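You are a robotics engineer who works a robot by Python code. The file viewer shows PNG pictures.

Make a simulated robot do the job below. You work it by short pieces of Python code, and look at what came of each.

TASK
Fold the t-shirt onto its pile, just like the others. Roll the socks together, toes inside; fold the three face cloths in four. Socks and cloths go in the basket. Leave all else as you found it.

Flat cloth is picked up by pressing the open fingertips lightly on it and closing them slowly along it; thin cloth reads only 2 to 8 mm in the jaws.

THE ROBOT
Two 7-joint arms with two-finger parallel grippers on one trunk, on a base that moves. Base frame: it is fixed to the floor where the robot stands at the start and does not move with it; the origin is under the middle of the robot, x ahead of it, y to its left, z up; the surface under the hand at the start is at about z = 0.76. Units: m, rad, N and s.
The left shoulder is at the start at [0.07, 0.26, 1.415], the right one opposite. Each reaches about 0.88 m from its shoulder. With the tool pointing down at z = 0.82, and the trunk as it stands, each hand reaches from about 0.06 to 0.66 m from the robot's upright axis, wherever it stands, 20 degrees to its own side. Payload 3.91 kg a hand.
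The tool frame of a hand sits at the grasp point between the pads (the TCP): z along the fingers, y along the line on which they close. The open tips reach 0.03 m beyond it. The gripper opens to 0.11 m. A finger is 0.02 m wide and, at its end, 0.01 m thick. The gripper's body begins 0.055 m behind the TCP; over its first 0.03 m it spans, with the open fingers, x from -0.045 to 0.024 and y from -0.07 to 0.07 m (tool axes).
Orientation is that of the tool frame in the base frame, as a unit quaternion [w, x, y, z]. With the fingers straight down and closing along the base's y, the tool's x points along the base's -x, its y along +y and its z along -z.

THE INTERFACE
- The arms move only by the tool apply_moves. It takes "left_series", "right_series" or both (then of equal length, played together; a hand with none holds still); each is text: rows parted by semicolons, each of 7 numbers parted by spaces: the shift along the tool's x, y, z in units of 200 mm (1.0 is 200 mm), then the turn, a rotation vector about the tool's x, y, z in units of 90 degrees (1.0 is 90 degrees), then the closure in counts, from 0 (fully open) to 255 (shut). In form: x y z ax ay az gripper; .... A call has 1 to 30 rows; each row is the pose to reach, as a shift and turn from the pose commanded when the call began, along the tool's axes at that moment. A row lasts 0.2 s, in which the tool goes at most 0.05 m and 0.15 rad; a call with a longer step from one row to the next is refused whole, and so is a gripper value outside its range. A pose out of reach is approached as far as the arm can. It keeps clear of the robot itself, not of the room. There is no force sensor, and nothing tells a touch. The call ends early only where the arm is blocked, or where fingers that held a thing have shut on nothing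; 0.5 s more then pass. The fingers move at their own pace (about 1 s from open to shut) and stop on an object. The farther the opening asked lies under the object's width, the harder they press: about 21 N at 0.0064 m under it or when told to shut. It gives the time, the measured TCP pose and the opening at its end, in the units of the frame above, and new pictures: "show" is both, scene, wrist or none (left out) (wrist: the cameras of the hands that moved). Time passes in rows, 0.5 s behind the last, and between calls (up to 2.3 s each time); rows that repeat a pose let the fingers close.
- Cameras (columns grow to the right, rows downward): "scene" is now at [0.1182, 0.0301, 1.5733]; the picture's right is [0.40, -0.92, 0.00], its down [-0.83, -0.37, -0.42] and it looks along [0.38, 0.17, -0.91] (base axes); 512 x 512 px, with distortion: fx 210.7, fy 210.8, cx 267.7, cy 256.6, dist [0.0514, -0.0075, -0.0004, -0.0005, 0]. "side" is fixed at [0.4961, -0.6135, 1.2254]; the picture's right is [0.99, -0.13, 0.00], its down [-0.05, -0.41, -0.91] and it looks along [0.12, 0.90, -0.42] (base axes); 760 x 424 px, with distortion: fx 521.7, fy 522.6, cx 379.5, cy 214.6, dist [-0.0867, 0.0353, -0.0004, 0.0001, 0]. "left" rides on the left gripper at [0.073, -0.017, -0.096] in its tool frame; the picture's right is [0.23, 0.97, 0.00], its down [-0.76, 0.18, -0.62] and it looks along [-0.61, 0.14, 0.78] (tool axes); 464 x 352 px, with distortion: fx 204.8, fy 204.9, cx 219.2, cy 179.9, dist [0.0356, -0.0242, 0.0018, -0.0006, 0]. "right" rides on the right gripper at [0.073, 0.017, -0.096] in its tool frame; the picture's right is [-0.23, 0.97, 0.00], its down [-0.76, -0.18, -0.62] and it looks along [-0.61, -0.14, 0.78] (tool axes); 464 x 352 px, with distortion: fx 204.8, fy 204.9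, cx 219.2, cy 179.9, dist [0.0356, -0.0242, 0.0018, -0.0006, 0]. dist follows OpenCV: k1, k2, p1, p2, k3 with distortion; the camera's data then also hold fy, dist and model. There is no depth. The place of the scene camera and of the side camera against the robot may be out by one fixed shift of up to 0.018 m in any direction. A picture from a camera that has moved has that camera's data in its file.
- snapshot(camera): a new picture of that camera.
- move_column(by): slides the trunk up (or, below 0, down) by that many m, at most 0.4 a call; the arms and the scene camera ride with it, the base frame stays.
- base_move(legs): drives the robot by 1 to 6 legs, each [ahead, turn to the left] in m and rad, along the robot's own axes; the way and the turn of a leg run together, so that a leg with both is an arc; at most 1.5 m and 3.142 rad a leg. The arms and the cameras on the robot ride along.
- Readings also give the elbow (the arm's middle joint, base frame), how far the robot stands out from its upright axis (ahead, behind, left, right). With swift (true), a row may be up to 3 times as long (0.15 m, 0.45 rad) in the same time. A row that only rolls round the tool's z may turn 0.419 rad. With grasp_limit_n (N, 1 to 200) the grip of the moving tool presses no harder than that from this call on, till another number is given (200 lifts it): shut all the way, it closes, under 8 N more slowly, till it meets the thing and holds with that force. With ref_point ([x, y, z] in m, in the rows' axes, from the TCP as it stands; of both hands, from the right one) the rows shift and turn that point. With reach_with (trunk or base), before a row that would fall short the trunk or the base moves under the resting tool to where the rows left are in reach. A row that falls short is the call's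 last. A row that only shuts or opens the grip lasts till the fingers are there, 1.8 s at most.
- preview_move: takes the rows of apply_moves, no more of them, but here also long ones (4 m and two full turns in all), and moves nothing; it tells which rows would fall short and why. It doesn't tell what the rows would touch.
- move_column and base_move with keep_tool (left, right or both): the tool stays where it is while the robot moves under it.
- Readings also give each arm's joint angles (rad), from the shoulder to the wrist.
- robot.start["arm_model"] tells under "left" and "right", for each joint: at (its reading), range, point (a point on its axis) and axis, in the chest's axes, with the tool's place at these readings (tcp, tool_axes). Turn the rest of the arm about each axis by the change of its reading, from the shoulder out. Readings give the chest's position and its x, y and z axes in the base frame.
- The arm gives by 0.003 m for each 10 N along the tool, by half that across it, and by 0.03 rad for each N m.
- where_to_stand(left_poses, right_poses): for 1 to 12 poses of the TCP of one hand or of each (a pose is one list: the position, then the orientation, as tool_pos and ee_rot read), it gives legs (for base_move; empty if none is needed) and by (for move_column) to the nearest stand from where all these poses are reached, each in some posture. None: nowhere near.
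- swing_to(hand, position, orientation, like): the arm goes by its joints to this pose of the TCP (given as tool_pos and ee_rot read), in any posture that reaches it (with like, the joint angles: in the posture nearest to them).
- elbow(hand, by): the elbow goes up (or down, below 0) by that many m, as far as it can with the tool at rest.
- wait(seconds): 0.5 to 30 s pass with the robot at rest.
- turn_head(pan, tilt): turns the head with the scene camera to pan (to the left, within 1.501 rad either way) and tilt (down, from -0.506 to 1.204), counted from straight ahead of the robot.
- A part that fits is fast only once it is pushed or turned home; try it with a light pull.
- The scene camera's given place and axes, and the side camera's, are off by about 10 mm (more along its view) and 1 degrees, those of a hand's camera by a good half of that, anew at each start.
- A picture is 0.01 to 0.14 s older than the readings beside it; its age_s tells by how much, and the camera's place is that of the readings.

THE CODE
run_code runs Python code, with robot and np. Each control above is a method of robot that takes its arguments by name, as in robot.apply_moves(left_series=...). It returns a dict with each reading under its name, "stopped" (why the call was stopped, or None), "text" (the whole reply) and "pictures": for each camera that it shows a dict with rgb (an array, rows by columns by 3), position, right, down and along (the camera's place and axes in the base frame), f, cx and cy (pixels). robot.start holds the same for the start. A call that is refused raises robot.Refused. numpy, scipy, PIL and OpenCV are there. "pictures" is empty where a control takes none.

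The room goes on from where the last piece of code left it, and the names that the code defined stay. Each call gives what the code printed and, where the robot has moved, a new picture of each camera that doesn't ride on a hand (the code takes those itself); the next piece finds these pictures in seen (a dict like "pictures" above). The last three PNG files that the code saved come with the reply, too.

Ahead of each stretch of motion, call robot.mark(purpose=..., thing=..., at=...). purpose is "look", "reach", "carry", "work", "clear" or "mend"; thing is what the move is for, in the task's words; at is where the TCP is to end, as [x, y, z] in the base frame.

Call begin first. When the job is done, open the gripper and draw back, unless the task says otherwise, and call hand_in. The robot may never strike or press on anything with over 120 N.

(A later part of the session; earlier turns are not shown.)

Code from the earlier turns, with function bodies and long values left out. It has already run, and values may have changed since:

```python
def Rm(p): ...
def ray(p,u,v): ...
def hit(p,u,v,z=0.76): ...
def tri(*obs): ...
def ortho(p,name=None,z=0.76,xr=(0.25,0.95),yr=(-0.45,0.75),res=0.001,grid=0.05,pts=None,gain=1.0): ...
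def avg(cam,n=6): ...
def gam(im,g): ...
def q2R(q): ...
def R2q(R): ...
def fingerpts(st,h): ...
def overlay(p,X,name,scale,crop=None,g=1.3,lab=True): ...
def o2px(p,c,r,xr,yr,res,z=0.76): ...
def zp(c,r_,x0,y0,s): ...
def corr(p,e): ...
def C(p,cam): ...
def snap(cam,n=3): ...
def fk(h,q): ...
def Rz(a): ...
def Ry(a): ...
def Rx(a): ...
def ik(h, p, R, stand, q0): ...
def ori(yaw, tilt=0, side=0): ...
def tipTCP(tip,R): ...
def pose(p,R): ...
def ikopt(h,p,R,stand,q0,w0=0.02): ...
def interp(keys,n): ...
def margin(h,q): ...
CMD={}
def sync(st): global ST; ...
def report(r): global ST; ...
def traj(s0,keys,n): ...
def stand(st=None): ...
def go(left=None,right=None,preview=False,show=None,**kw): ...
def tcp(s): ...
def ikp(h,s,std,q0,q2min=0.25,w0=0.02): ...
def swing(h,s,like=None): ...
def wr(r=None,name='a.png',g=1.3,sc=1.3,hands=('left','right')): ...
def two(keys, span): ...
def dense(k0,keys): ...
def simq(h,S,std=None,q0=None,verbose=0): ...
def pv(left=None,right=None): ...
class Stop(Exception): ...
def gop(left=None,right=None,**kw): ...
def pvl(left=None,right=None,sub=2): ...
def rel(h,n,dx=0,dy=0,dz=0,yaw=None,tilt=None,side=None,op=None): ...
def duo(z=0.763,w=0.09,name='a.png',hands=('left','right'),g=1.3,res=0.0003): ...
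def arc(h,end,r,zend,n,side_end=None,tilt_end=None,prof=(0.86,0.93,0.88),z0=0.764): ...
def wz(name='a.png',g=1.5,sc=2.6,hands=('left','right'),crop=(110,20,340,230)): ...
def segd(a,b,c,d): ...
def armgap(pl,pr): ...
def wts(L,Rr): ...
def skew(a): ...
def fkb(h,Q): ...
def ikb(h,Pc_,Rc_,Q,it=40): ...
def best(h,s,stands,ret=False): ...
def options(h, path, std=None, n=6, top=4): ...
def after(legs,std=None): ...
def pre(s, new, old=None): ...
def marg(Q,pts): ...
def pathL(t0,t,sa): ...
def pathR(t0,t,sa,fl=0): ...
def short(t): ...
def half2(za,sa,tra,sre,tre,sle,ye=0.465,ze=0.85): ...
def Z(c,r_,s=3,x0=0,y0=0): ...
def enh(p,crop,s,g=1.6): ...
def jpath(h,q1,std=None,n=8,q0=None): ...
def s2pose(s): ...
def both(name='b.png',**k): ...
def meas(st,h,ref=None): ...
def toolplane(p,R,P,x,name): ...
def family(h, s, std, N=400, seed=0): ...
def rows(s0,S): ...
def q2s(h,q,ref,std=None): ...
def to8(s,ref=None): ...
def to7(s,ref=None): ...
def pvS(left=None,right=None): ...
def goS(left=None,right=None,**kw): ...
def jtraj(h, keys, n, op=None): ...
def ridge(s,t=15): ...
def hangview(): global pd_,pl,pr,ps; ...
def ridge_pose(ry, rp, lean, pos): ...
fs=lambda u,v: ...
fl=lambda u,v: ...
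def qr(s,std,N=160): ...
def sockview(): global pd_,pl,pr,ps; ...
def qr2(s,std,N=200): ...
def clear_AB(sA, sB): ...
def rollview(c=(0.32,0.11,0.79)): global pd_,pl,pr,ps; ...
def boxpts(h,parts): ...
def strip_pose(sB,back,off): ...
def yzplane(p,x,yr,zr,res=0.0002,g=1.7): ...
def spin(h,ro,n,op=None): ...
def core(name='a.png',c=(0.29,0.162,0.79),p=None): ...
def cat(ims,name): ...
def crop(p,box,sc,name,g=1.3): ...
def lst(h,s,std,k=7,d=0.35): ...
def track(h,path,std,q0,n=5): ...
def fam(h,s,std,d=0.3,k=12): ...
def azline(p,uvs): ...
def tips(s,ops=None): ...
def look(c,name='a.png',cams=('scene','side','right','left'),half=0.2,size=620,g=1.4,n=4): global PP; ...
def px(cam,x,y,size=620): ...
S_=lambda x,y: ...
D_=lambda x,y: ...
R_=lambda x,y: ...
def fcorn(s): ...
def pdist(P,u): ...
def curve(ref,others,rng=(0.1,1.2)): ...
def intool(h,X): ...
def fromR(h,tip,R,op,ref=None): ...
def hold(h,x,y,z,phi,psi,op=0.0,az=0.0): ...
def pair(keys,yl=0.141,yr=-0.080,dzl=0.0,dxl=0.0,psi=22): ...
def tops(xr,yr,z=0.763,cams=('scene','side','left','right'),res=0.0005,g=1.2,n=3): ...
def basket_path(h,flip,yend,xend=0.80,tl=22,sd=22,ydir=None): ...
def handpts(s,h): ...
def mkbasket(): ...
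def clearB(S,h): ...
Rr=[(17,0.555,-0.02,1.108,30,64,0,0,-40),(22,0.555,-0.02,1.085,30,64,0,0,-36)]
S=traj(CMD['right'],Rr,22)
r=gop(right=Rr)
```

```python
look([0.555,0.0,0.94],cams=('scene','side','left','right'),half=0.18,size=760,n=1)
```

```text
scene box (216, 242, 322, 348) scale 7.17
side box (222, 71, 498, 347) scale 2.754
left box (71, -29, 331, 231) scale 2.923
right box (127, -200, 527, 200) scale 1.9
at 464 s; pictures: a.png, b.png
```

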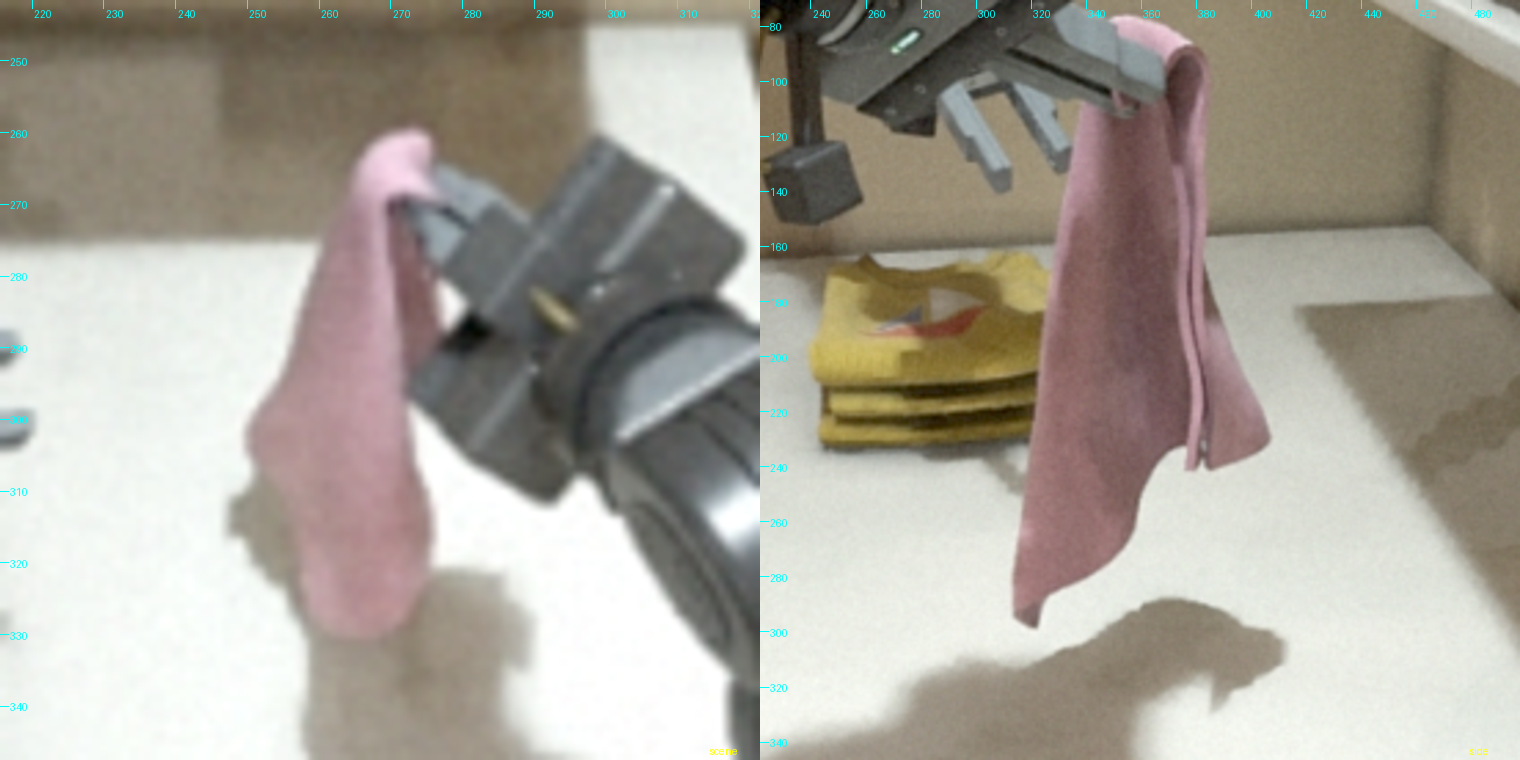

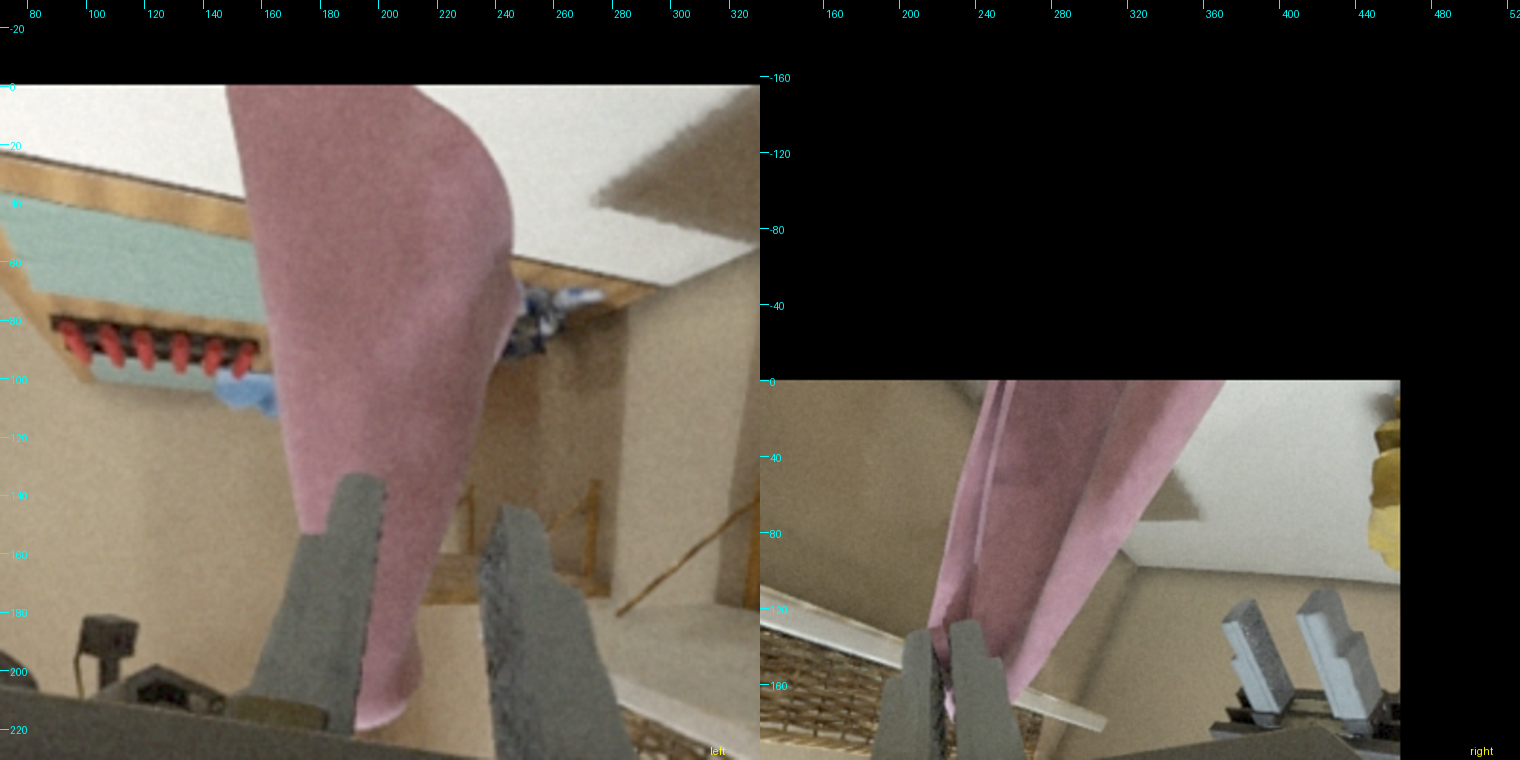

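```python
look([0.50,-0.01,0.83],cams=('scene','side'),half=0.07,size=760,n=3)
for tg in ([0.60,-0.08,1.25,38,72,0,0,-45],[0.61,-0.09,1.26,45,70,0,0,-60]):
    Rr=[(10,*tg)];S=traj(CMD['right'],Rr,10);Q=simq('right',S,verbose=5);print(pv(right=Rr))
for tg in ([0.55,-0.06,0.985,-88,100,0,0.024,0],[0.55,-0.06,0.985,-75,108,0,0.024,0]):
    L=[(12,*tg)];S=traj(CMD['left'],L,12);Q=simq('left',S,verbose=6);print(pv(left=L))
```

```text
scene box (241, 294, 301, 354) scale 12.667
side box (270, 236, 372, 338) scale 7.451
r 5 [ 0.88  0.62 -1.07  2.33 -0.57 -1.14  0.84] 0.0 elb [ 0.39 -0.46  1.18] wr [ 0.41 -0.17  1.25]
r 10 [ 1.15  0.75 -1.07  2.36 -0.77 -0.91  1.07] 0.0 elb [ 0.41 -0.5   1.27] wr [ 0.44 -0.21  1.32]
every row is in reach
r 5 [ 0.92  0.66 -1.03  2.32 -0.71 -1.01  0.8 ] 0.0 elb [ 0.39 -0.47  1.2 ] wr [ 0.42 -0.18  1.26]
r 10 [ 1.12  0.8  -0.95  2.28 -0.82 -0.64  0.73] 0.0 elb [ 0.4  -0.51  1.27] wr [ 0.46 -0.24  1.34]
every row is in reach
l 6 [ 0.83  0.67 -1.58  1.58  0.02  0.44  0.75] 0.0 elb [0.31 0.47 1.17] wr [0.48 0.25 1.02]
l 12 [ 0.76  0.27 -1.5   1.01  0.07  0.97  0.84] 0.0 elb [0.34 0.33 1.11] wr [0.54 0.16 0.95]
every row is in reach
l 6 [ 0.74  0.67 -1.55  1.61  0.16  0.37  0.74] 0.0 elb [0.29 0.47 1.15] wr [0.46 0.25 1.01]
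l 12 [ 0.6   0.25 -1.41  1.05  0.3   0.89  0.85] 0.0 elb [0.3  0.32 1.07] wr [0.5  0.14 0.92]
every row is in reach
at 464 s; pictures: scene, side, a.png
```

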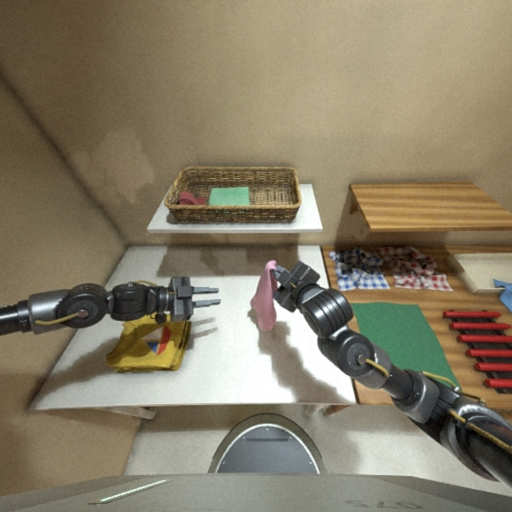

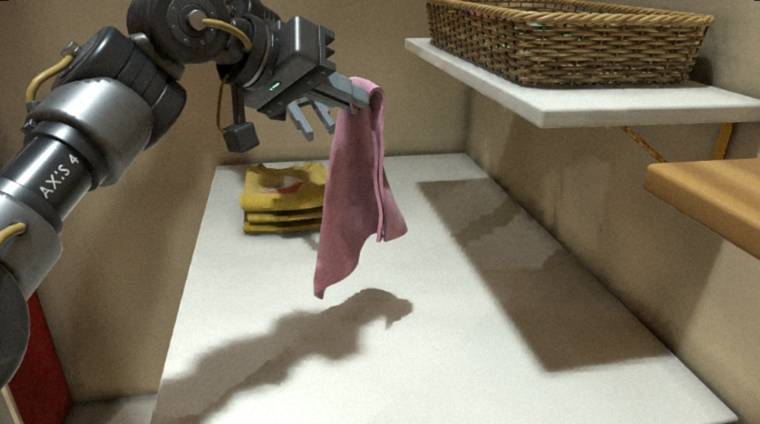

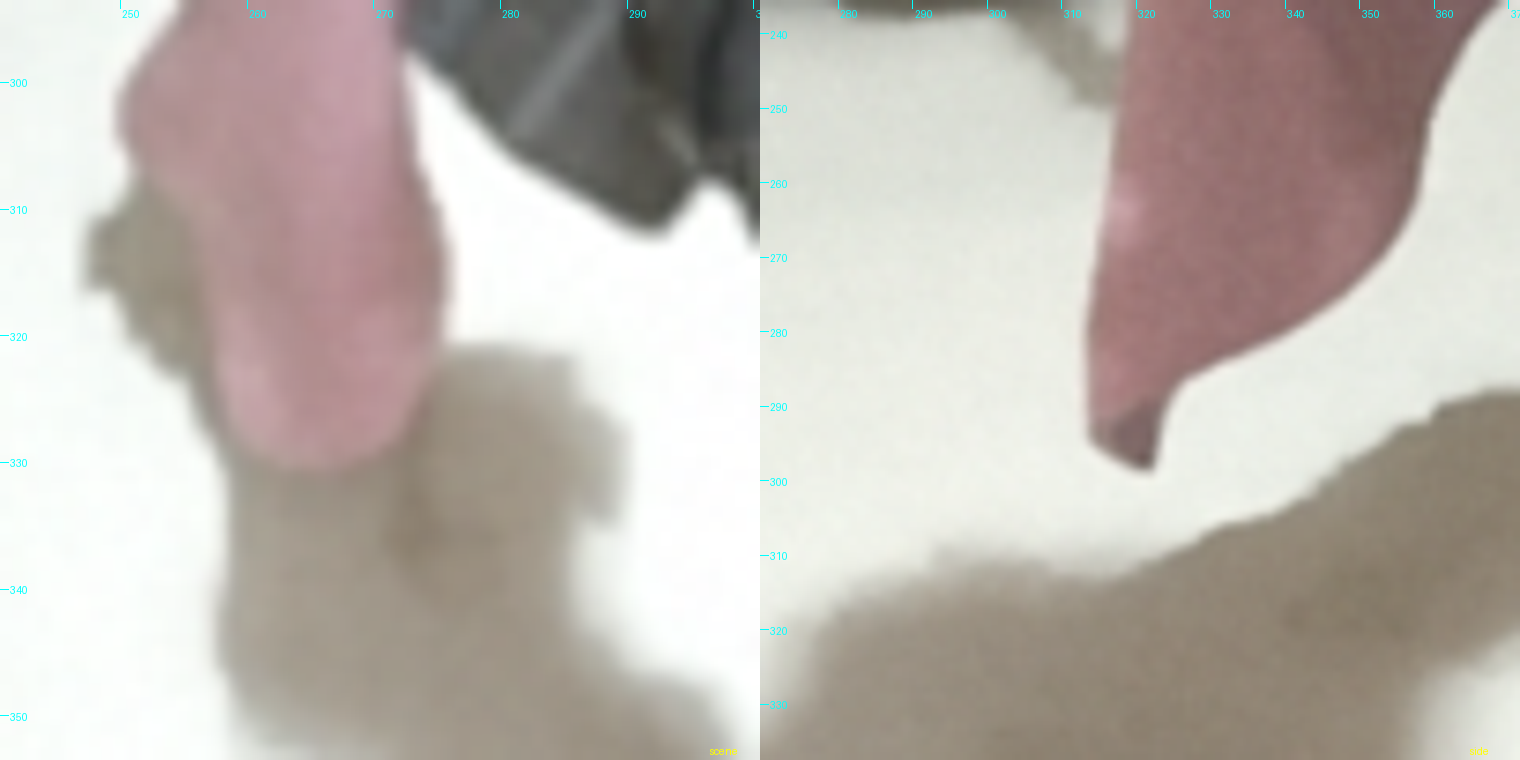

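```python
Rr=[(18,0.595,-0.08,1.26,34,68,0,0,-40)]
L=[(9,0.525,0.11,0.965,-76,88,0,0.026,5),(18,0.54,0.015,0.945,-86,110,0,0.026,0)]
S=go(L,Rr,preview=True);Q=simq('left',S['left'],verbose=6);Q2=simq('right',S['right'],verbose=6)
print(handpts(S['left'][-1],'left')[:,2].min(),clearB(S['right'],'right').min())
pts,_,_=fkb('left',Q[-1:]);st=stand();print(np.round(pts[0]@Rz(st[2]).T+[st[0],st[1],st[3]],3)[3:])
```

```text
left max step [0.015 0.067]
right max step [0.014 0.01 ]
every row is in reach
l 6 [ 0.8   0.85 -1.59  1.63  0.06  0.46  0.72] 0.0 elb [0.27 0.52 1.19] wr [0.45 0.33 1.02]
l 12 [ 0.67  0.57 -1.49  1.18  0.17  0.97  0.8 ] 0.0 elb [0.29 0.43 1.12] wr [0.49 0.29 0.93]
l 18 [ 0.63  0.21 -1.36  0.65  0.16  1.4   0.85] 0.0 elb [0.31 0.31 1.08] wr [0.53 0.22 0.87]
r 6 [ 0.72  0.53 -1.03  2.31 -0.42 -1.26  0.66] 0.0 elb [ 0.37 -0.43  1.14] wr [ 0.4  -0.14  1.23]
r 12 [ 1.34  0.62 -1.33  2.38 -1.05 -1.09  1.65] 0.0 elb [ 0.45 -0.45  1.31] wr [ 0.41 -0.17  1.3 ]
r 18 [ 1.46  0.68 -1.3   2.39 -1.08 -0.95  1.69] 0.0 elb [ 0.44 -0.47  1.35] wr [ 0.43 -0.19  1.34]
0.8044261795264884 0.11654670447354738
[[0.312 0.305 1.079]
 [0.466 0.247 0.913]
 [0.526 0.221 0.87 ]
 [0.529 0.17  0.889]
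 [0.538 0.043 0.935]]
at 464 s; pictures: scene, side
```

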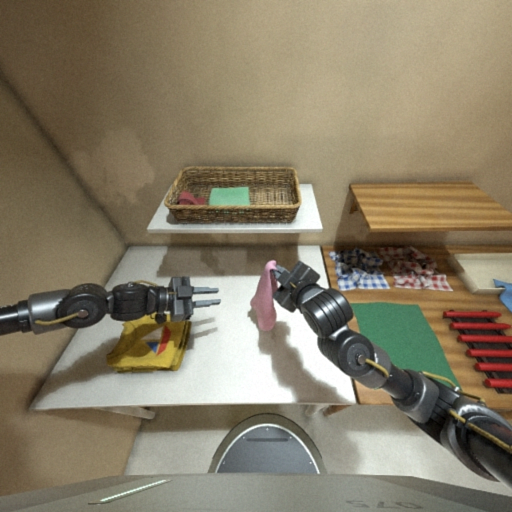

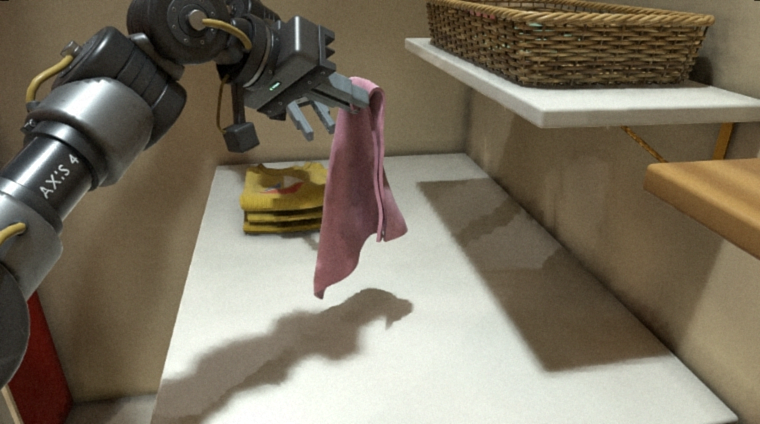

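```python
Rr=[(19,0.60,-0.13,1.28,32,68,0,0,-40)]
L=[(10,0.53,0.07,0.99,-76,82,0,0.026,5),(19,0.545,-0.04,0.972,-86,108,0,0.026,0)]
S=go(L,Rr,preview=True);Q=simq('left',S['left'],verbose=4);Q2=simq('right',S['right'],verbose=6)
pts,_,_=fkb('left',Q);P=pts@Rz(st[2]).T+[st[0],st[1],st[3]]
lo=np.array([0.345,0.29,0.76]);hi=np.array([0.53,0.52,0.84])
print(np.round(np.linalg.norm(P[:,4:7]-np.clip(P[:,4:7],lo,hi),axis=2).min(1),3))
print(np.round(S['left'][:,1]-S['right'][:,1],2))
```

```text
left max step [0.016 0.07 ]
right max step [0.016 0.008]
every row is in reach
l 4 [ 0.91  0.92 -1.61  1.85 -0.09  0.15  0.75] 0.0 elb [0.27 0.54 1.22] wr [0.44 0.32 1.08]
l 8 [ 0.86  0.8  -1.59  1.68 -0.01  0.37  0.75] 0.0 elb [0.29 0.5  1.19] wr [0.46 0.3  1.04]
l 12 [ 0.79  0.63 -1.55  1.45  0.07  0.62  0.78] 0.0 elb [0.31 0.46 1.15] wr [0.49 0.26 0.99]
l 16 [ 0.7   0.37 -1.47  1.08  0.14  0.98  0.83] 0.0 elb [0.32 0.36 1.1 ] wr [0.52 0.2  0.93]
l 19 [ 0.67  0.22 -1.41  0.84  0.15  1.18  0.85] 0.0 elb [0.32 0.31 1.09] wr [0.53 0.17 0.9 ]
r 6 [ 0.8   0.59 -1.12  2.33 -0.43 -1.25  0.77] 0.0 elb [ 0.38 -0.45  1.16] wr [ 0.4  -0.15  1.23]
r 12 [ 1.43  0.73 -1.44  2.42 -0.93 -1.06  1.64] 0.0 elb [ 0.43 -0.49  1.34] wr [ 0.41 -0.2   1.31]
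r 18 [ 1.57  0.84 -1.38  2.43 -0.97 -0.86  1.65] 0.0 elb [ 0.41 -0.52  1.38] wr [ 0.43 -0.24  1.36]
r 19 [ 1.57  0.84 -1.38  2.43 -0.97 -0.85  1.65] 0.0 elb [ 0.41 -0.52  1.39] wr [ 0.43 -0.24  1.36]
[0.235 0.232 0.227 0.221 0.215 0.208 0.202 0.195 0.189 0.181 0.17  0.157 0.145 0.135 0.129 0.128 0.128 0.128 0.129]
[0.17 0.17 0.17 0.17 0.16 0.16 0.16 0.16 0.15 0.15 0.15 0.14 0.13 0.13 0.12 0.11 0.1  0.09 0.09]
at 464 s; pictures: scene, side
```

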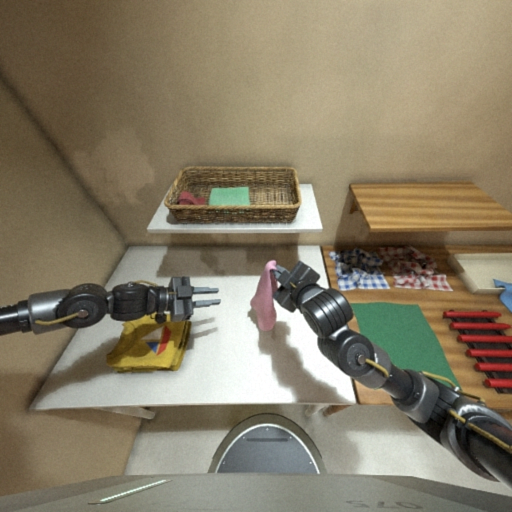

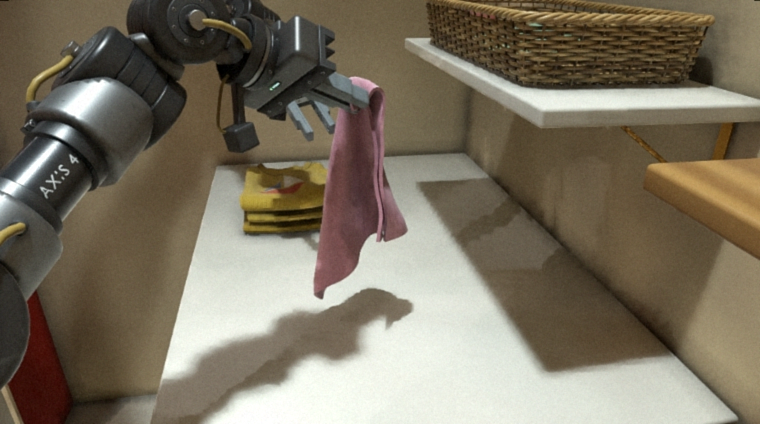

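```python
robot.mark(purpose='reach',thing='pink face cloth (free bottom corner)',at=tcp([0.545,-0.11,0.99,-86,108,0,0.026,0]))
r=gop(L,Rr);print(r['right_opening'])
```

```text
t 468.3 stopped: None base [0.0355, -0.0188, 0.061] chest z 1.3796
  left tip [  0.5447  -0.04     0.9714 -85.8559 108.1373   0.       0.0254  -0.139 ] err mm [-0.3 -0.  -0.6] q [ 0.66  0.22 -1.4   0.84  0.11  1.18  0.82] elb [0.32, 0.308, 1.086]
  right tip [  0.6005  -0.1299   1.2805  31.8153  68.0562   0.       0.0047 -40.0157] err mm [0.5 0.1 0.5] q [ 1.57  0.84 -1.37  2.43 -0.98 -0.86  1.66] elb [0.411, -0.521, 1.386]
0.0047
at 469 s; pictures: scene, side
```

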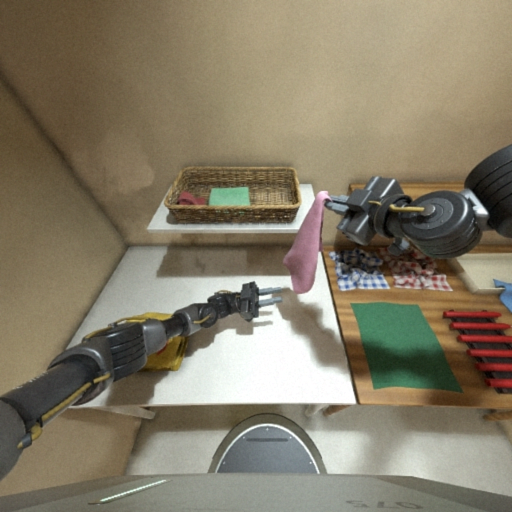

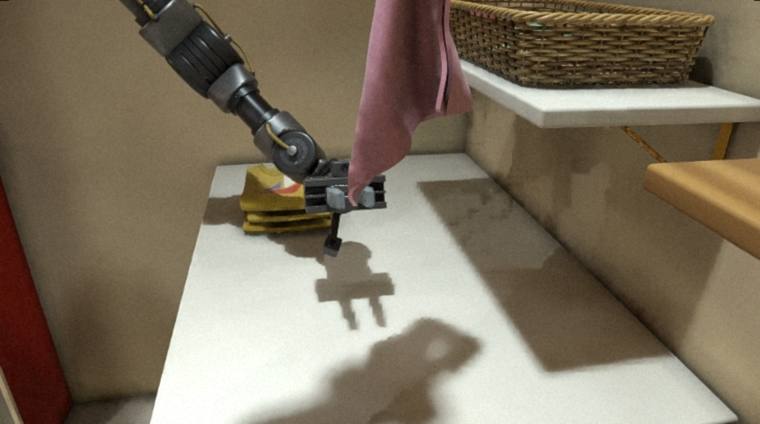

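```python
look([0.55,-0.11,1.0],cams=('scene','side','left'),half=0.09,size=760,n=1)
```

```text
scene box (275, 258, 335, 318) scale 12.667
side box (280, 117, 448, 285) scale 4.524
left box (128, 26, 308, 206) scale 4.222
at 471 s; pictures: a.png, b.png
```

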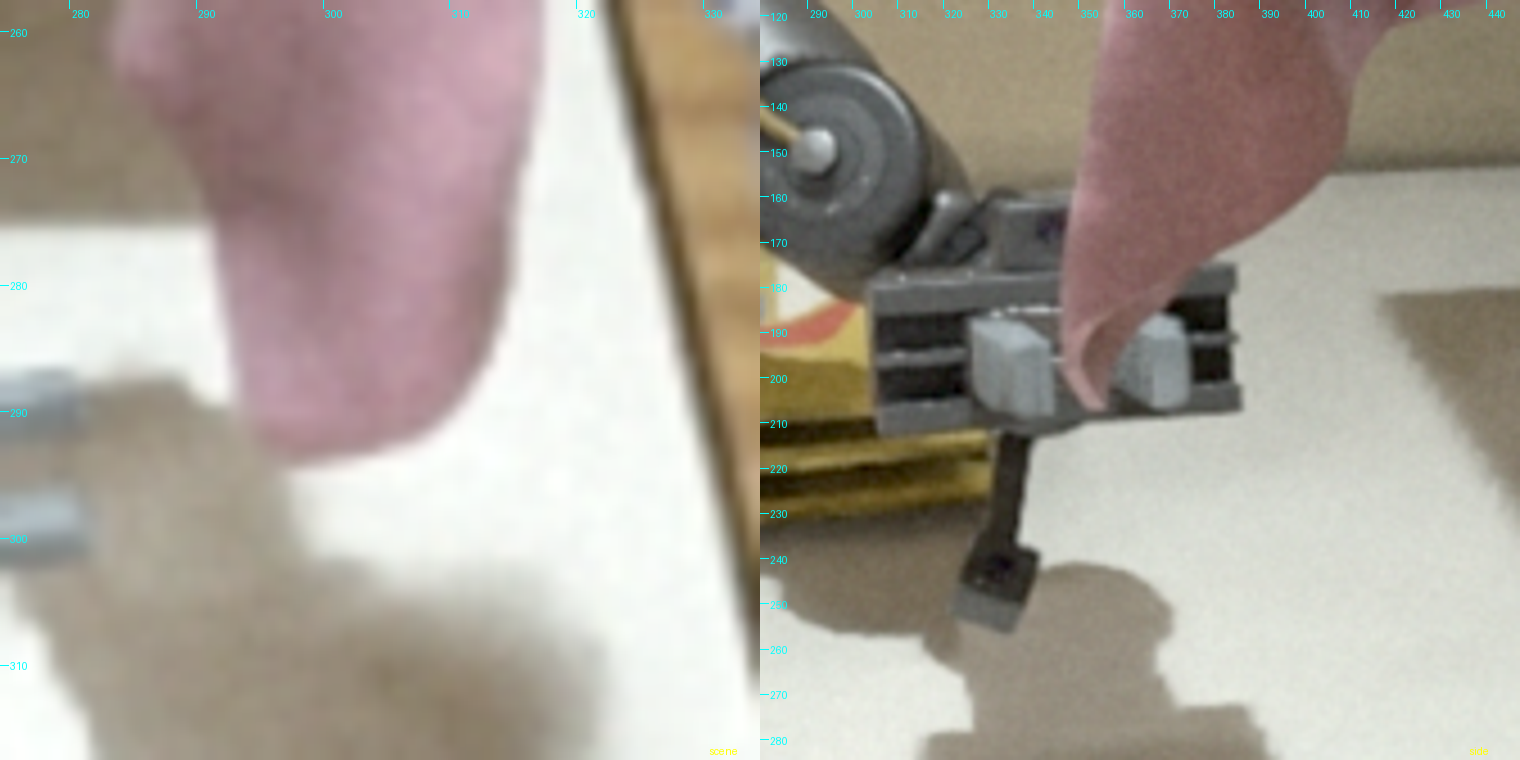

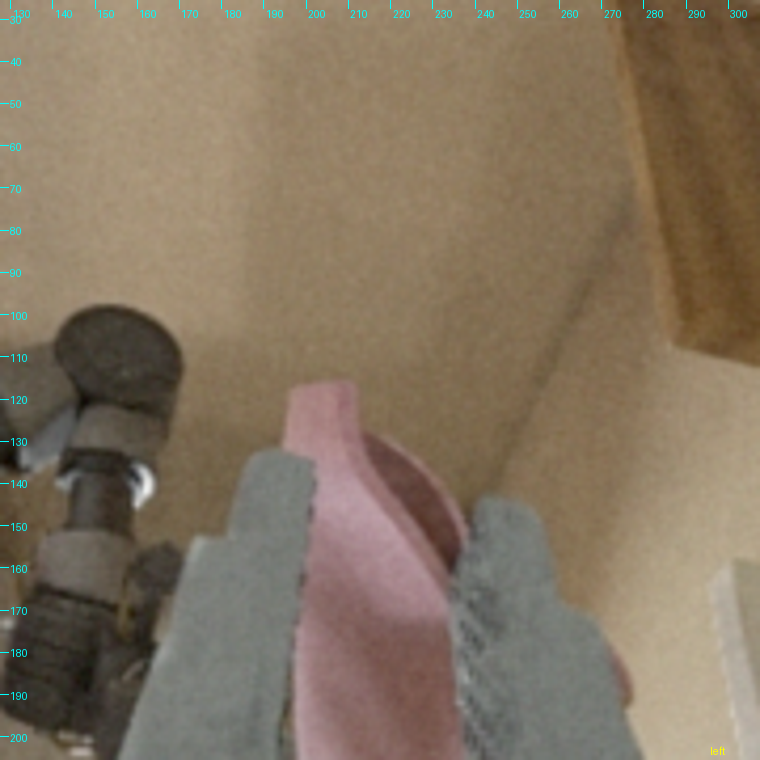

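```python
pd=snap('side',6);pl=snap('left',6);ps=snap('scene',6)
crop(pd,(335,165,395,220),15,'a.png',1.5);crop(pl,(180,105,260,185),11,'b.png',1.6)
for uv in((210.5,116),(197,117.5),(204,116.5)): print(tri((pd,355,206.5),(pl,*uv)))
print(tri((pd,347,194),(pl,196,125),(ps,297,294)))
print(tri((pd,355,206.5),(ps,297,294.3)),tri((pd,355,206.5),(ps,305,293)))
```

```text
(array([ 0.5407, -0.094 ,  0.9873]), [array([-0.5, -0.3]), array([ 0.7, -0.3])])
(array([ 0.5348, -0.0955,  0.9903]), [array([-5.8, -2. ]), array([ 7.3, -1.5])])
(array([ 0.5379, -0.097 ,  0.9901]), [array([-2.9, -1.4]), array([ 3.7, -1.2])])
(array([ 0.5308, -0.0855,  0.9965]), [array([-2.2,  1.9]), array([2.3, 3.1]), array([ 0.3, -0.1])])
(array([ 0.5403, -0.086 ,  0.9822]), [array([-1.4,  1. ]), array([-0.1, -0.6])]) (array([ 0.5389, -0.1097,  0.9933]), [array([-1.1,  0.7]), array([-0.1, -0.4])])
at 471 s; pictures: a.png, b.png
```

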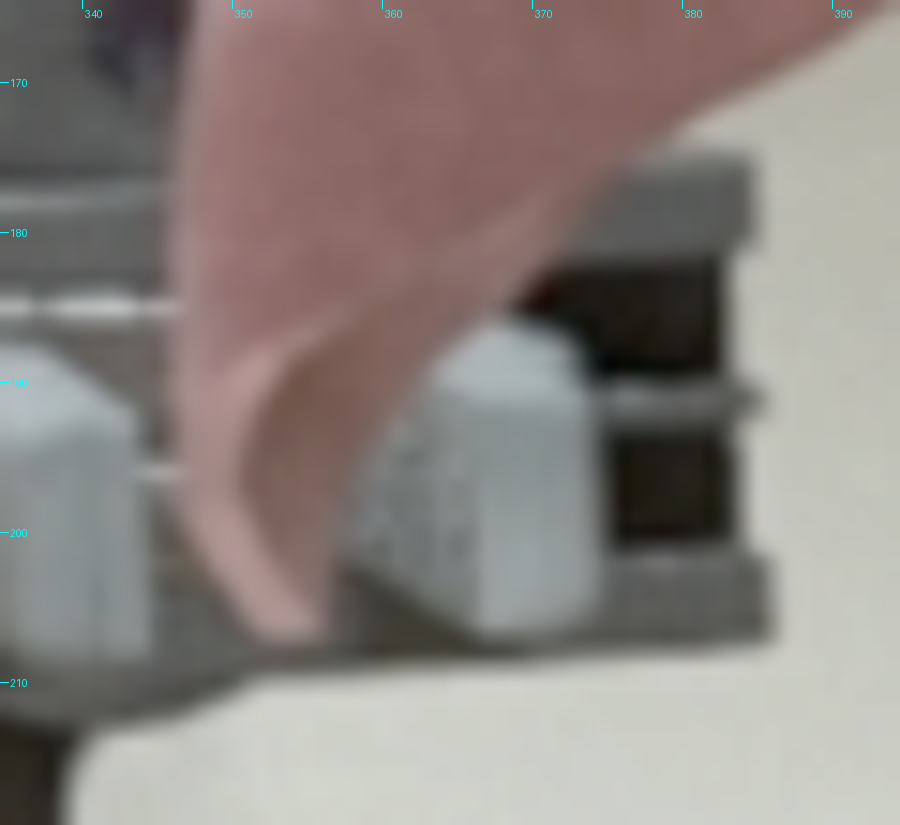

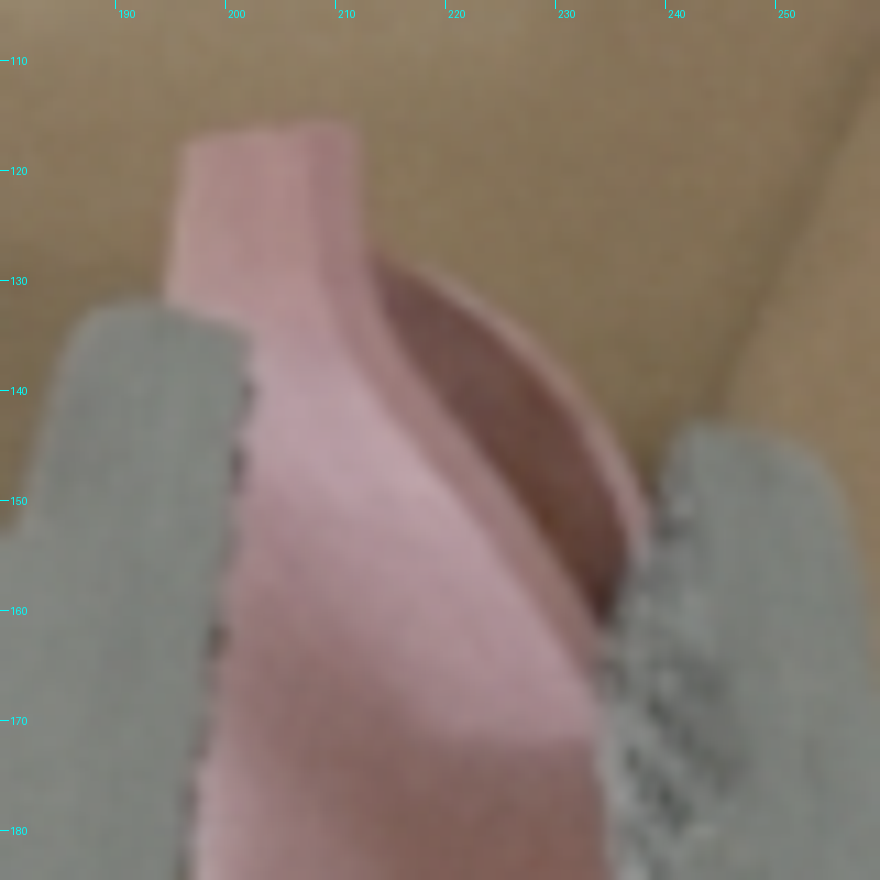

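```python
L=[(4,0.5395,-0.088,0.988,-88,108,0,0.028,0),(7,0.5385,-0.110,0.9995,-88,108,0,0.028,0)]
r=gop(left=L)
pd=snap('side',2);pl=snap('left',2)
crop(pd,(320,150,400,225),11,'a.png',1.5);crop(pl,(170,100,280,200),8,'b.png',1.6)
```

```text
t 472.3 stopped: None base [0.0355, -0.0188, 0.061] chest z 1.3796
  left tip [  0.5386  -0.1099   0.9991 -87.6377 107.9581   0.       0.0284  -0.2572] err mm [ 0.1  0.1 -0.4] q [ 0.69  0.14 -1.42  0.91  0.08  1.04  0.8 ] elb [0.333, 0.279, 1.091]
  right tip [  0.5996  -0.1298   1.2802  31.8153  68.0562   0.       0.0047 -40.0157] err mm [-0.4  0.2  0.2] q [ 1.57  0.84 -1.37  2.43 -0.98 -0.86  1.66] elb [0.411, -0.52, 1.386]
at 472 s; pictures: scene, side, a.png, b.png
```

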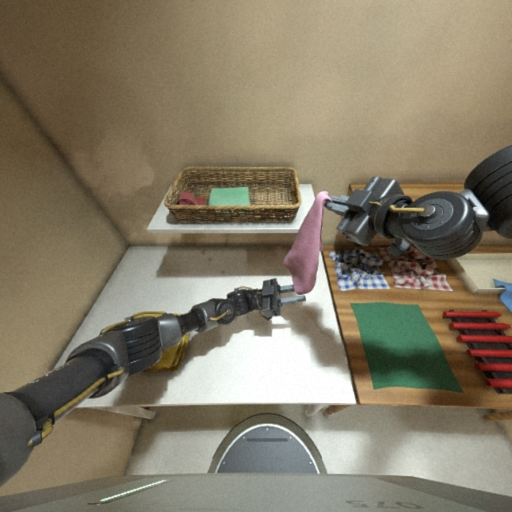

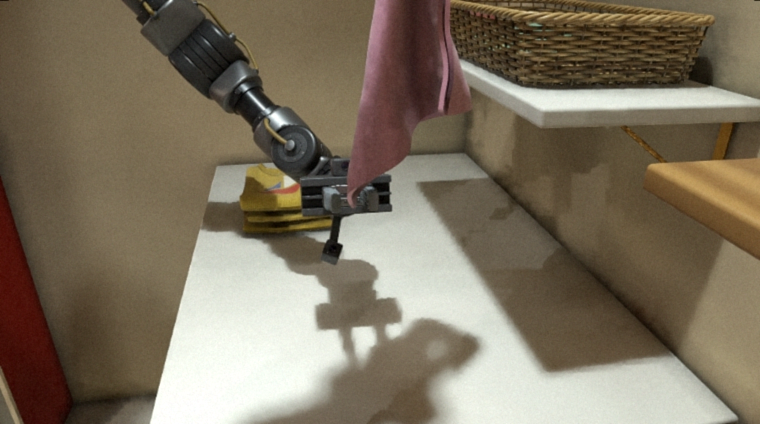

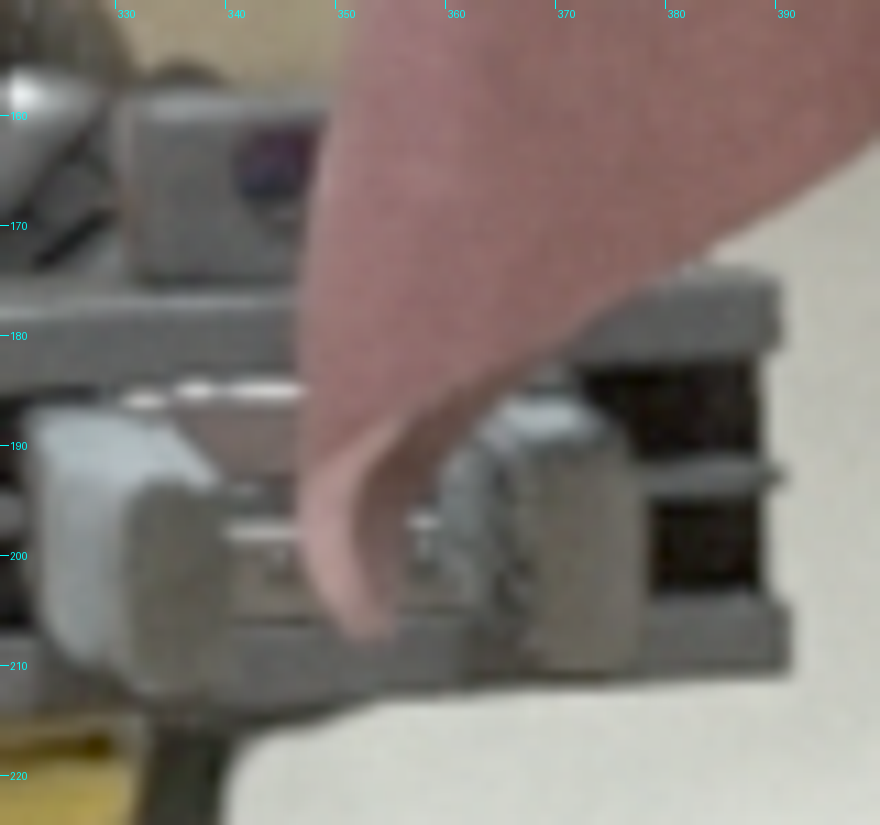

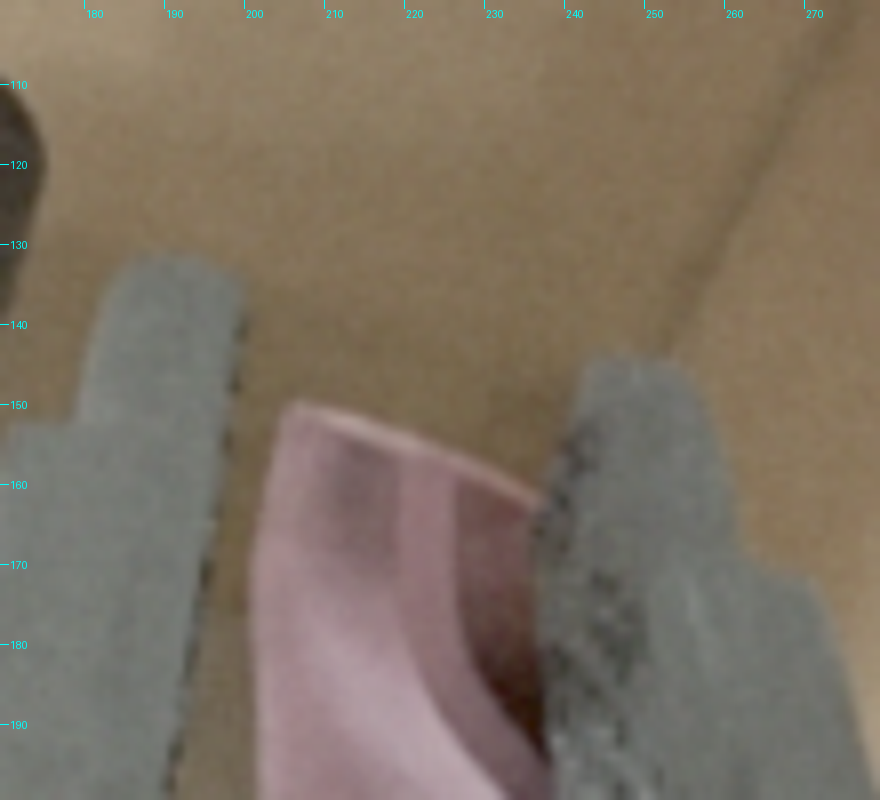

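```python
r=gop(left=[(3,0.5375,-0.111,1.0,-88,108,0,0.0,0),(4,0.5375,-0.111,1.0,-88,108,0,0.0,0)]);print(r['left_opening'])
L=[(7,0.535,-0.05,1.035,-80,92,0,0,15),(16,0.53,0.05,1.085,-64,70,0,0,55)]
Rr=[(7,0.595,-0.19,1.19,42,66,0,0,-38),(16,0.555,-0.175,1.01,55,58,0,0,-30)]
S=go(L,Rr,preview=True);Q=simq('left',S['left'],verbose=8);Q2=simq('right',S['right'],verbose=4)
print(np.round(np.linalg.norm(S['left'][:,:3]-S['right'][:,:3],axis=1),3),min(clear_AB(a,b) for a,b in zip(S['right'],S['left'])))
```

```text
t 474.1 stopped: None base [0.0355, -0.0188, 0.061] chest z 1.3796
  left tip [  0.5376  -0.111    0.9992 -88.1646 108.0072   0.       0.0029  -0.2328] err mm [ 0.1 -0.  -0.8] q [ 0.7   0.13 -1.42  0.91  0.08  1.05  0.8 ] elb [0.333, 0.278, 1.092]
  right tip [  0.5996  -0.1298   1.2802  31.8153  68.0562   0.       0.0047 -40.0157] err mm [-0.4  0.2  0.2] q [ 1.57  0.84 -1.37  2.43 -0.98 -0.86  1.66] elb [0.411, -0.52, 1.386]
0.0029
left max step [0.016 0.114]
right max step [0.025 0.035]
every row is in reach
l 8 [ 0.84  0.53 -1.55  1.59  0.08  0.4   0.56] 0.0 elb [0.33 0.42 1.15] wr [0.49 0.18 1.04]
l 16 [ 1.08  0.81 -1.65  2.05 -0.06 -0.17  0.14] 0.0 elb [0.32 0.51 1.24] wr [0.44 0.24 1.16]
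r 4 [ 1.27  1.06 -1.25  2.38 -0.61 -0.68  1.14] 0.0 elb [ 0.34 -0.58  1.33] wr [ 0.44 -0.29  1.32]
r 8 [ 1.05  1.14 -1.26  2.27 -0.36 -0.47  0.82] 0.0 elb [ 0.3 -0.6  1.3] wr [ 0.45 -0.33  1.26]
r 12 [ 0.88  1.1  -1.33  2.14 -0.24 -0.33  0.64] 0.0 elb [ 0.3  -0.59  1.26] wr [ 0.45 -0.33  1.18]
r 16 [ 0.8   1.04 -1.38  2.04 -0.2  -0.26  0.56] 0.0 elb [ 0.3  -0.58  1.23] wr [ 0.45 -0.33  1.13]
[0.28  0.269 0.257 0.245 0.235 0.226 0.217 0.208 0.2   0.195 0.195 0.202 0.211 0.223 0.233 0.238] 0.25039358558444713
at 474 s; pictures: scene, side
```

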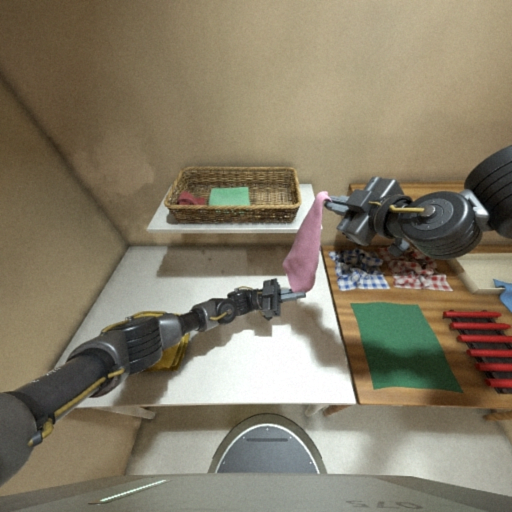

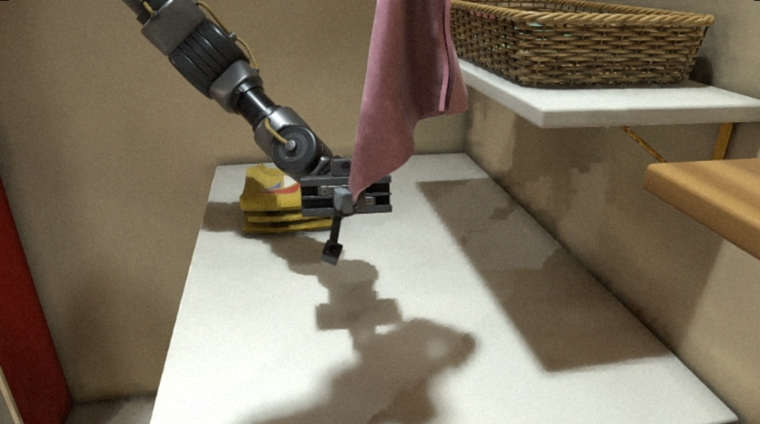

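```python
L=[(7,0.535,-0.05,1.035,-80,92,0,0,15),(16,0.53,0.05,1.085,-64,70,0,0,58),(23,0.523,0.09,1.105,-52,64,0,0,105),(29,0.52,0.10,1.11,-45,62,0,0,138)]
Rr=[(7,0.595,-0.19,1.19,42,66,0,0,-38),(16,0.555,-0.165,1.0,55,58,0,0,-30),(21,0.54,-0.105,0.925,62,54,0,0.0,-22),(24,0.535,-0.11,0.925,64,54,0,0.03,-18),(29,0.50,-0.15,0.96,68,60,0,0.026,-5)]
S=go(L,Rr,preview=True);print(np.round(np.linalg.norm(S['left'][:,:3]-S['right'][:,:3],axis=1),3))
robot.mark(purpose='work',thing='pink face cloth (hang it from the left hand)',at=tcp(L[-1][1:]))
r=gop(L,Rr);print(r['left_opening'],r['right_opening'])
```

```text
left max step [0.014 0.117]
right max step [0.025 0.058]
every row is in reach
[0.28  0.27  0.258 0.246 0.235 0.226 0.217 0.208 0.2   0.195 0.193 0.196 0.202 0.211 0.222 0.233 0.24  0.244 0.248 0.253 0.258 0.263 0.268 0.272 0.276 0.281
 0.285 0.29  0.292]
t 480.7 stopped: None base [0.0355, -0.0188, 0.061] chest z 1.3797
  left tip [  0.5196   0.0997   1.1099 -44.9637  61.9848   0.       0.0029 138.111 ] err mm [-0.4 -0.3 -0.1] q [ 1.22  0.89 -1.75  2.32 -0.09 -0.68 -1.06] elb [0.315, 0.532, 1.285]
  right tip [ 0.4997 -0.15    0.9609 67.7136 59.7369  0.      0.0275 -5.3126] err mm [-0.3 -0.   0.9] q [ 0.67  1.   -1.38  1.96 -0.2  -0.06  0.77] elb [0.286, -0.569, 1.203]
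0.0029 0.0275
at 481 s; pictures: scene, side
```

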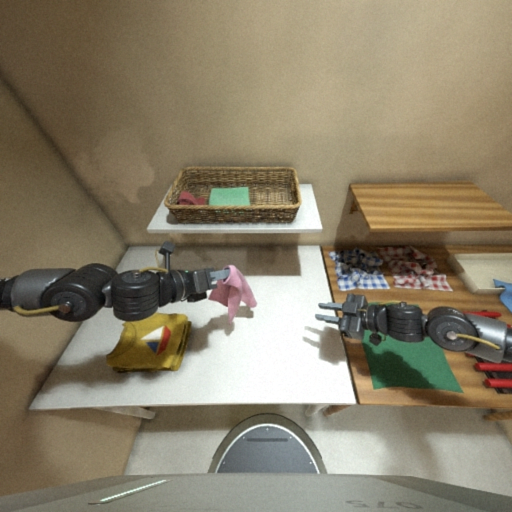

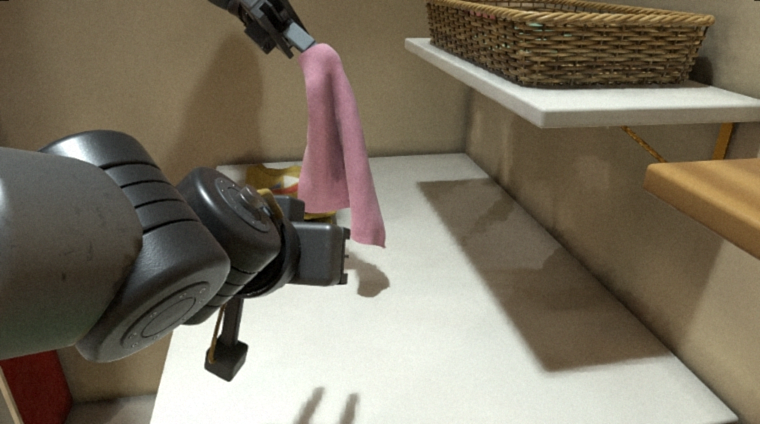

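```python
look([0.53,0.10,0.95],cams=('scene','side','right','left'),half=0.19,size=760,n=1)
```

```text
scene box (181, 242, 295, 356) scale 6.667
side box (206, 45, 466, 305) scale 2.923
right box (163, 33, 371, 241) scale 3.654
left box (-33, 12, 277, 322) scale 2.452
at 486 s; pictures: a.png, b.png
```

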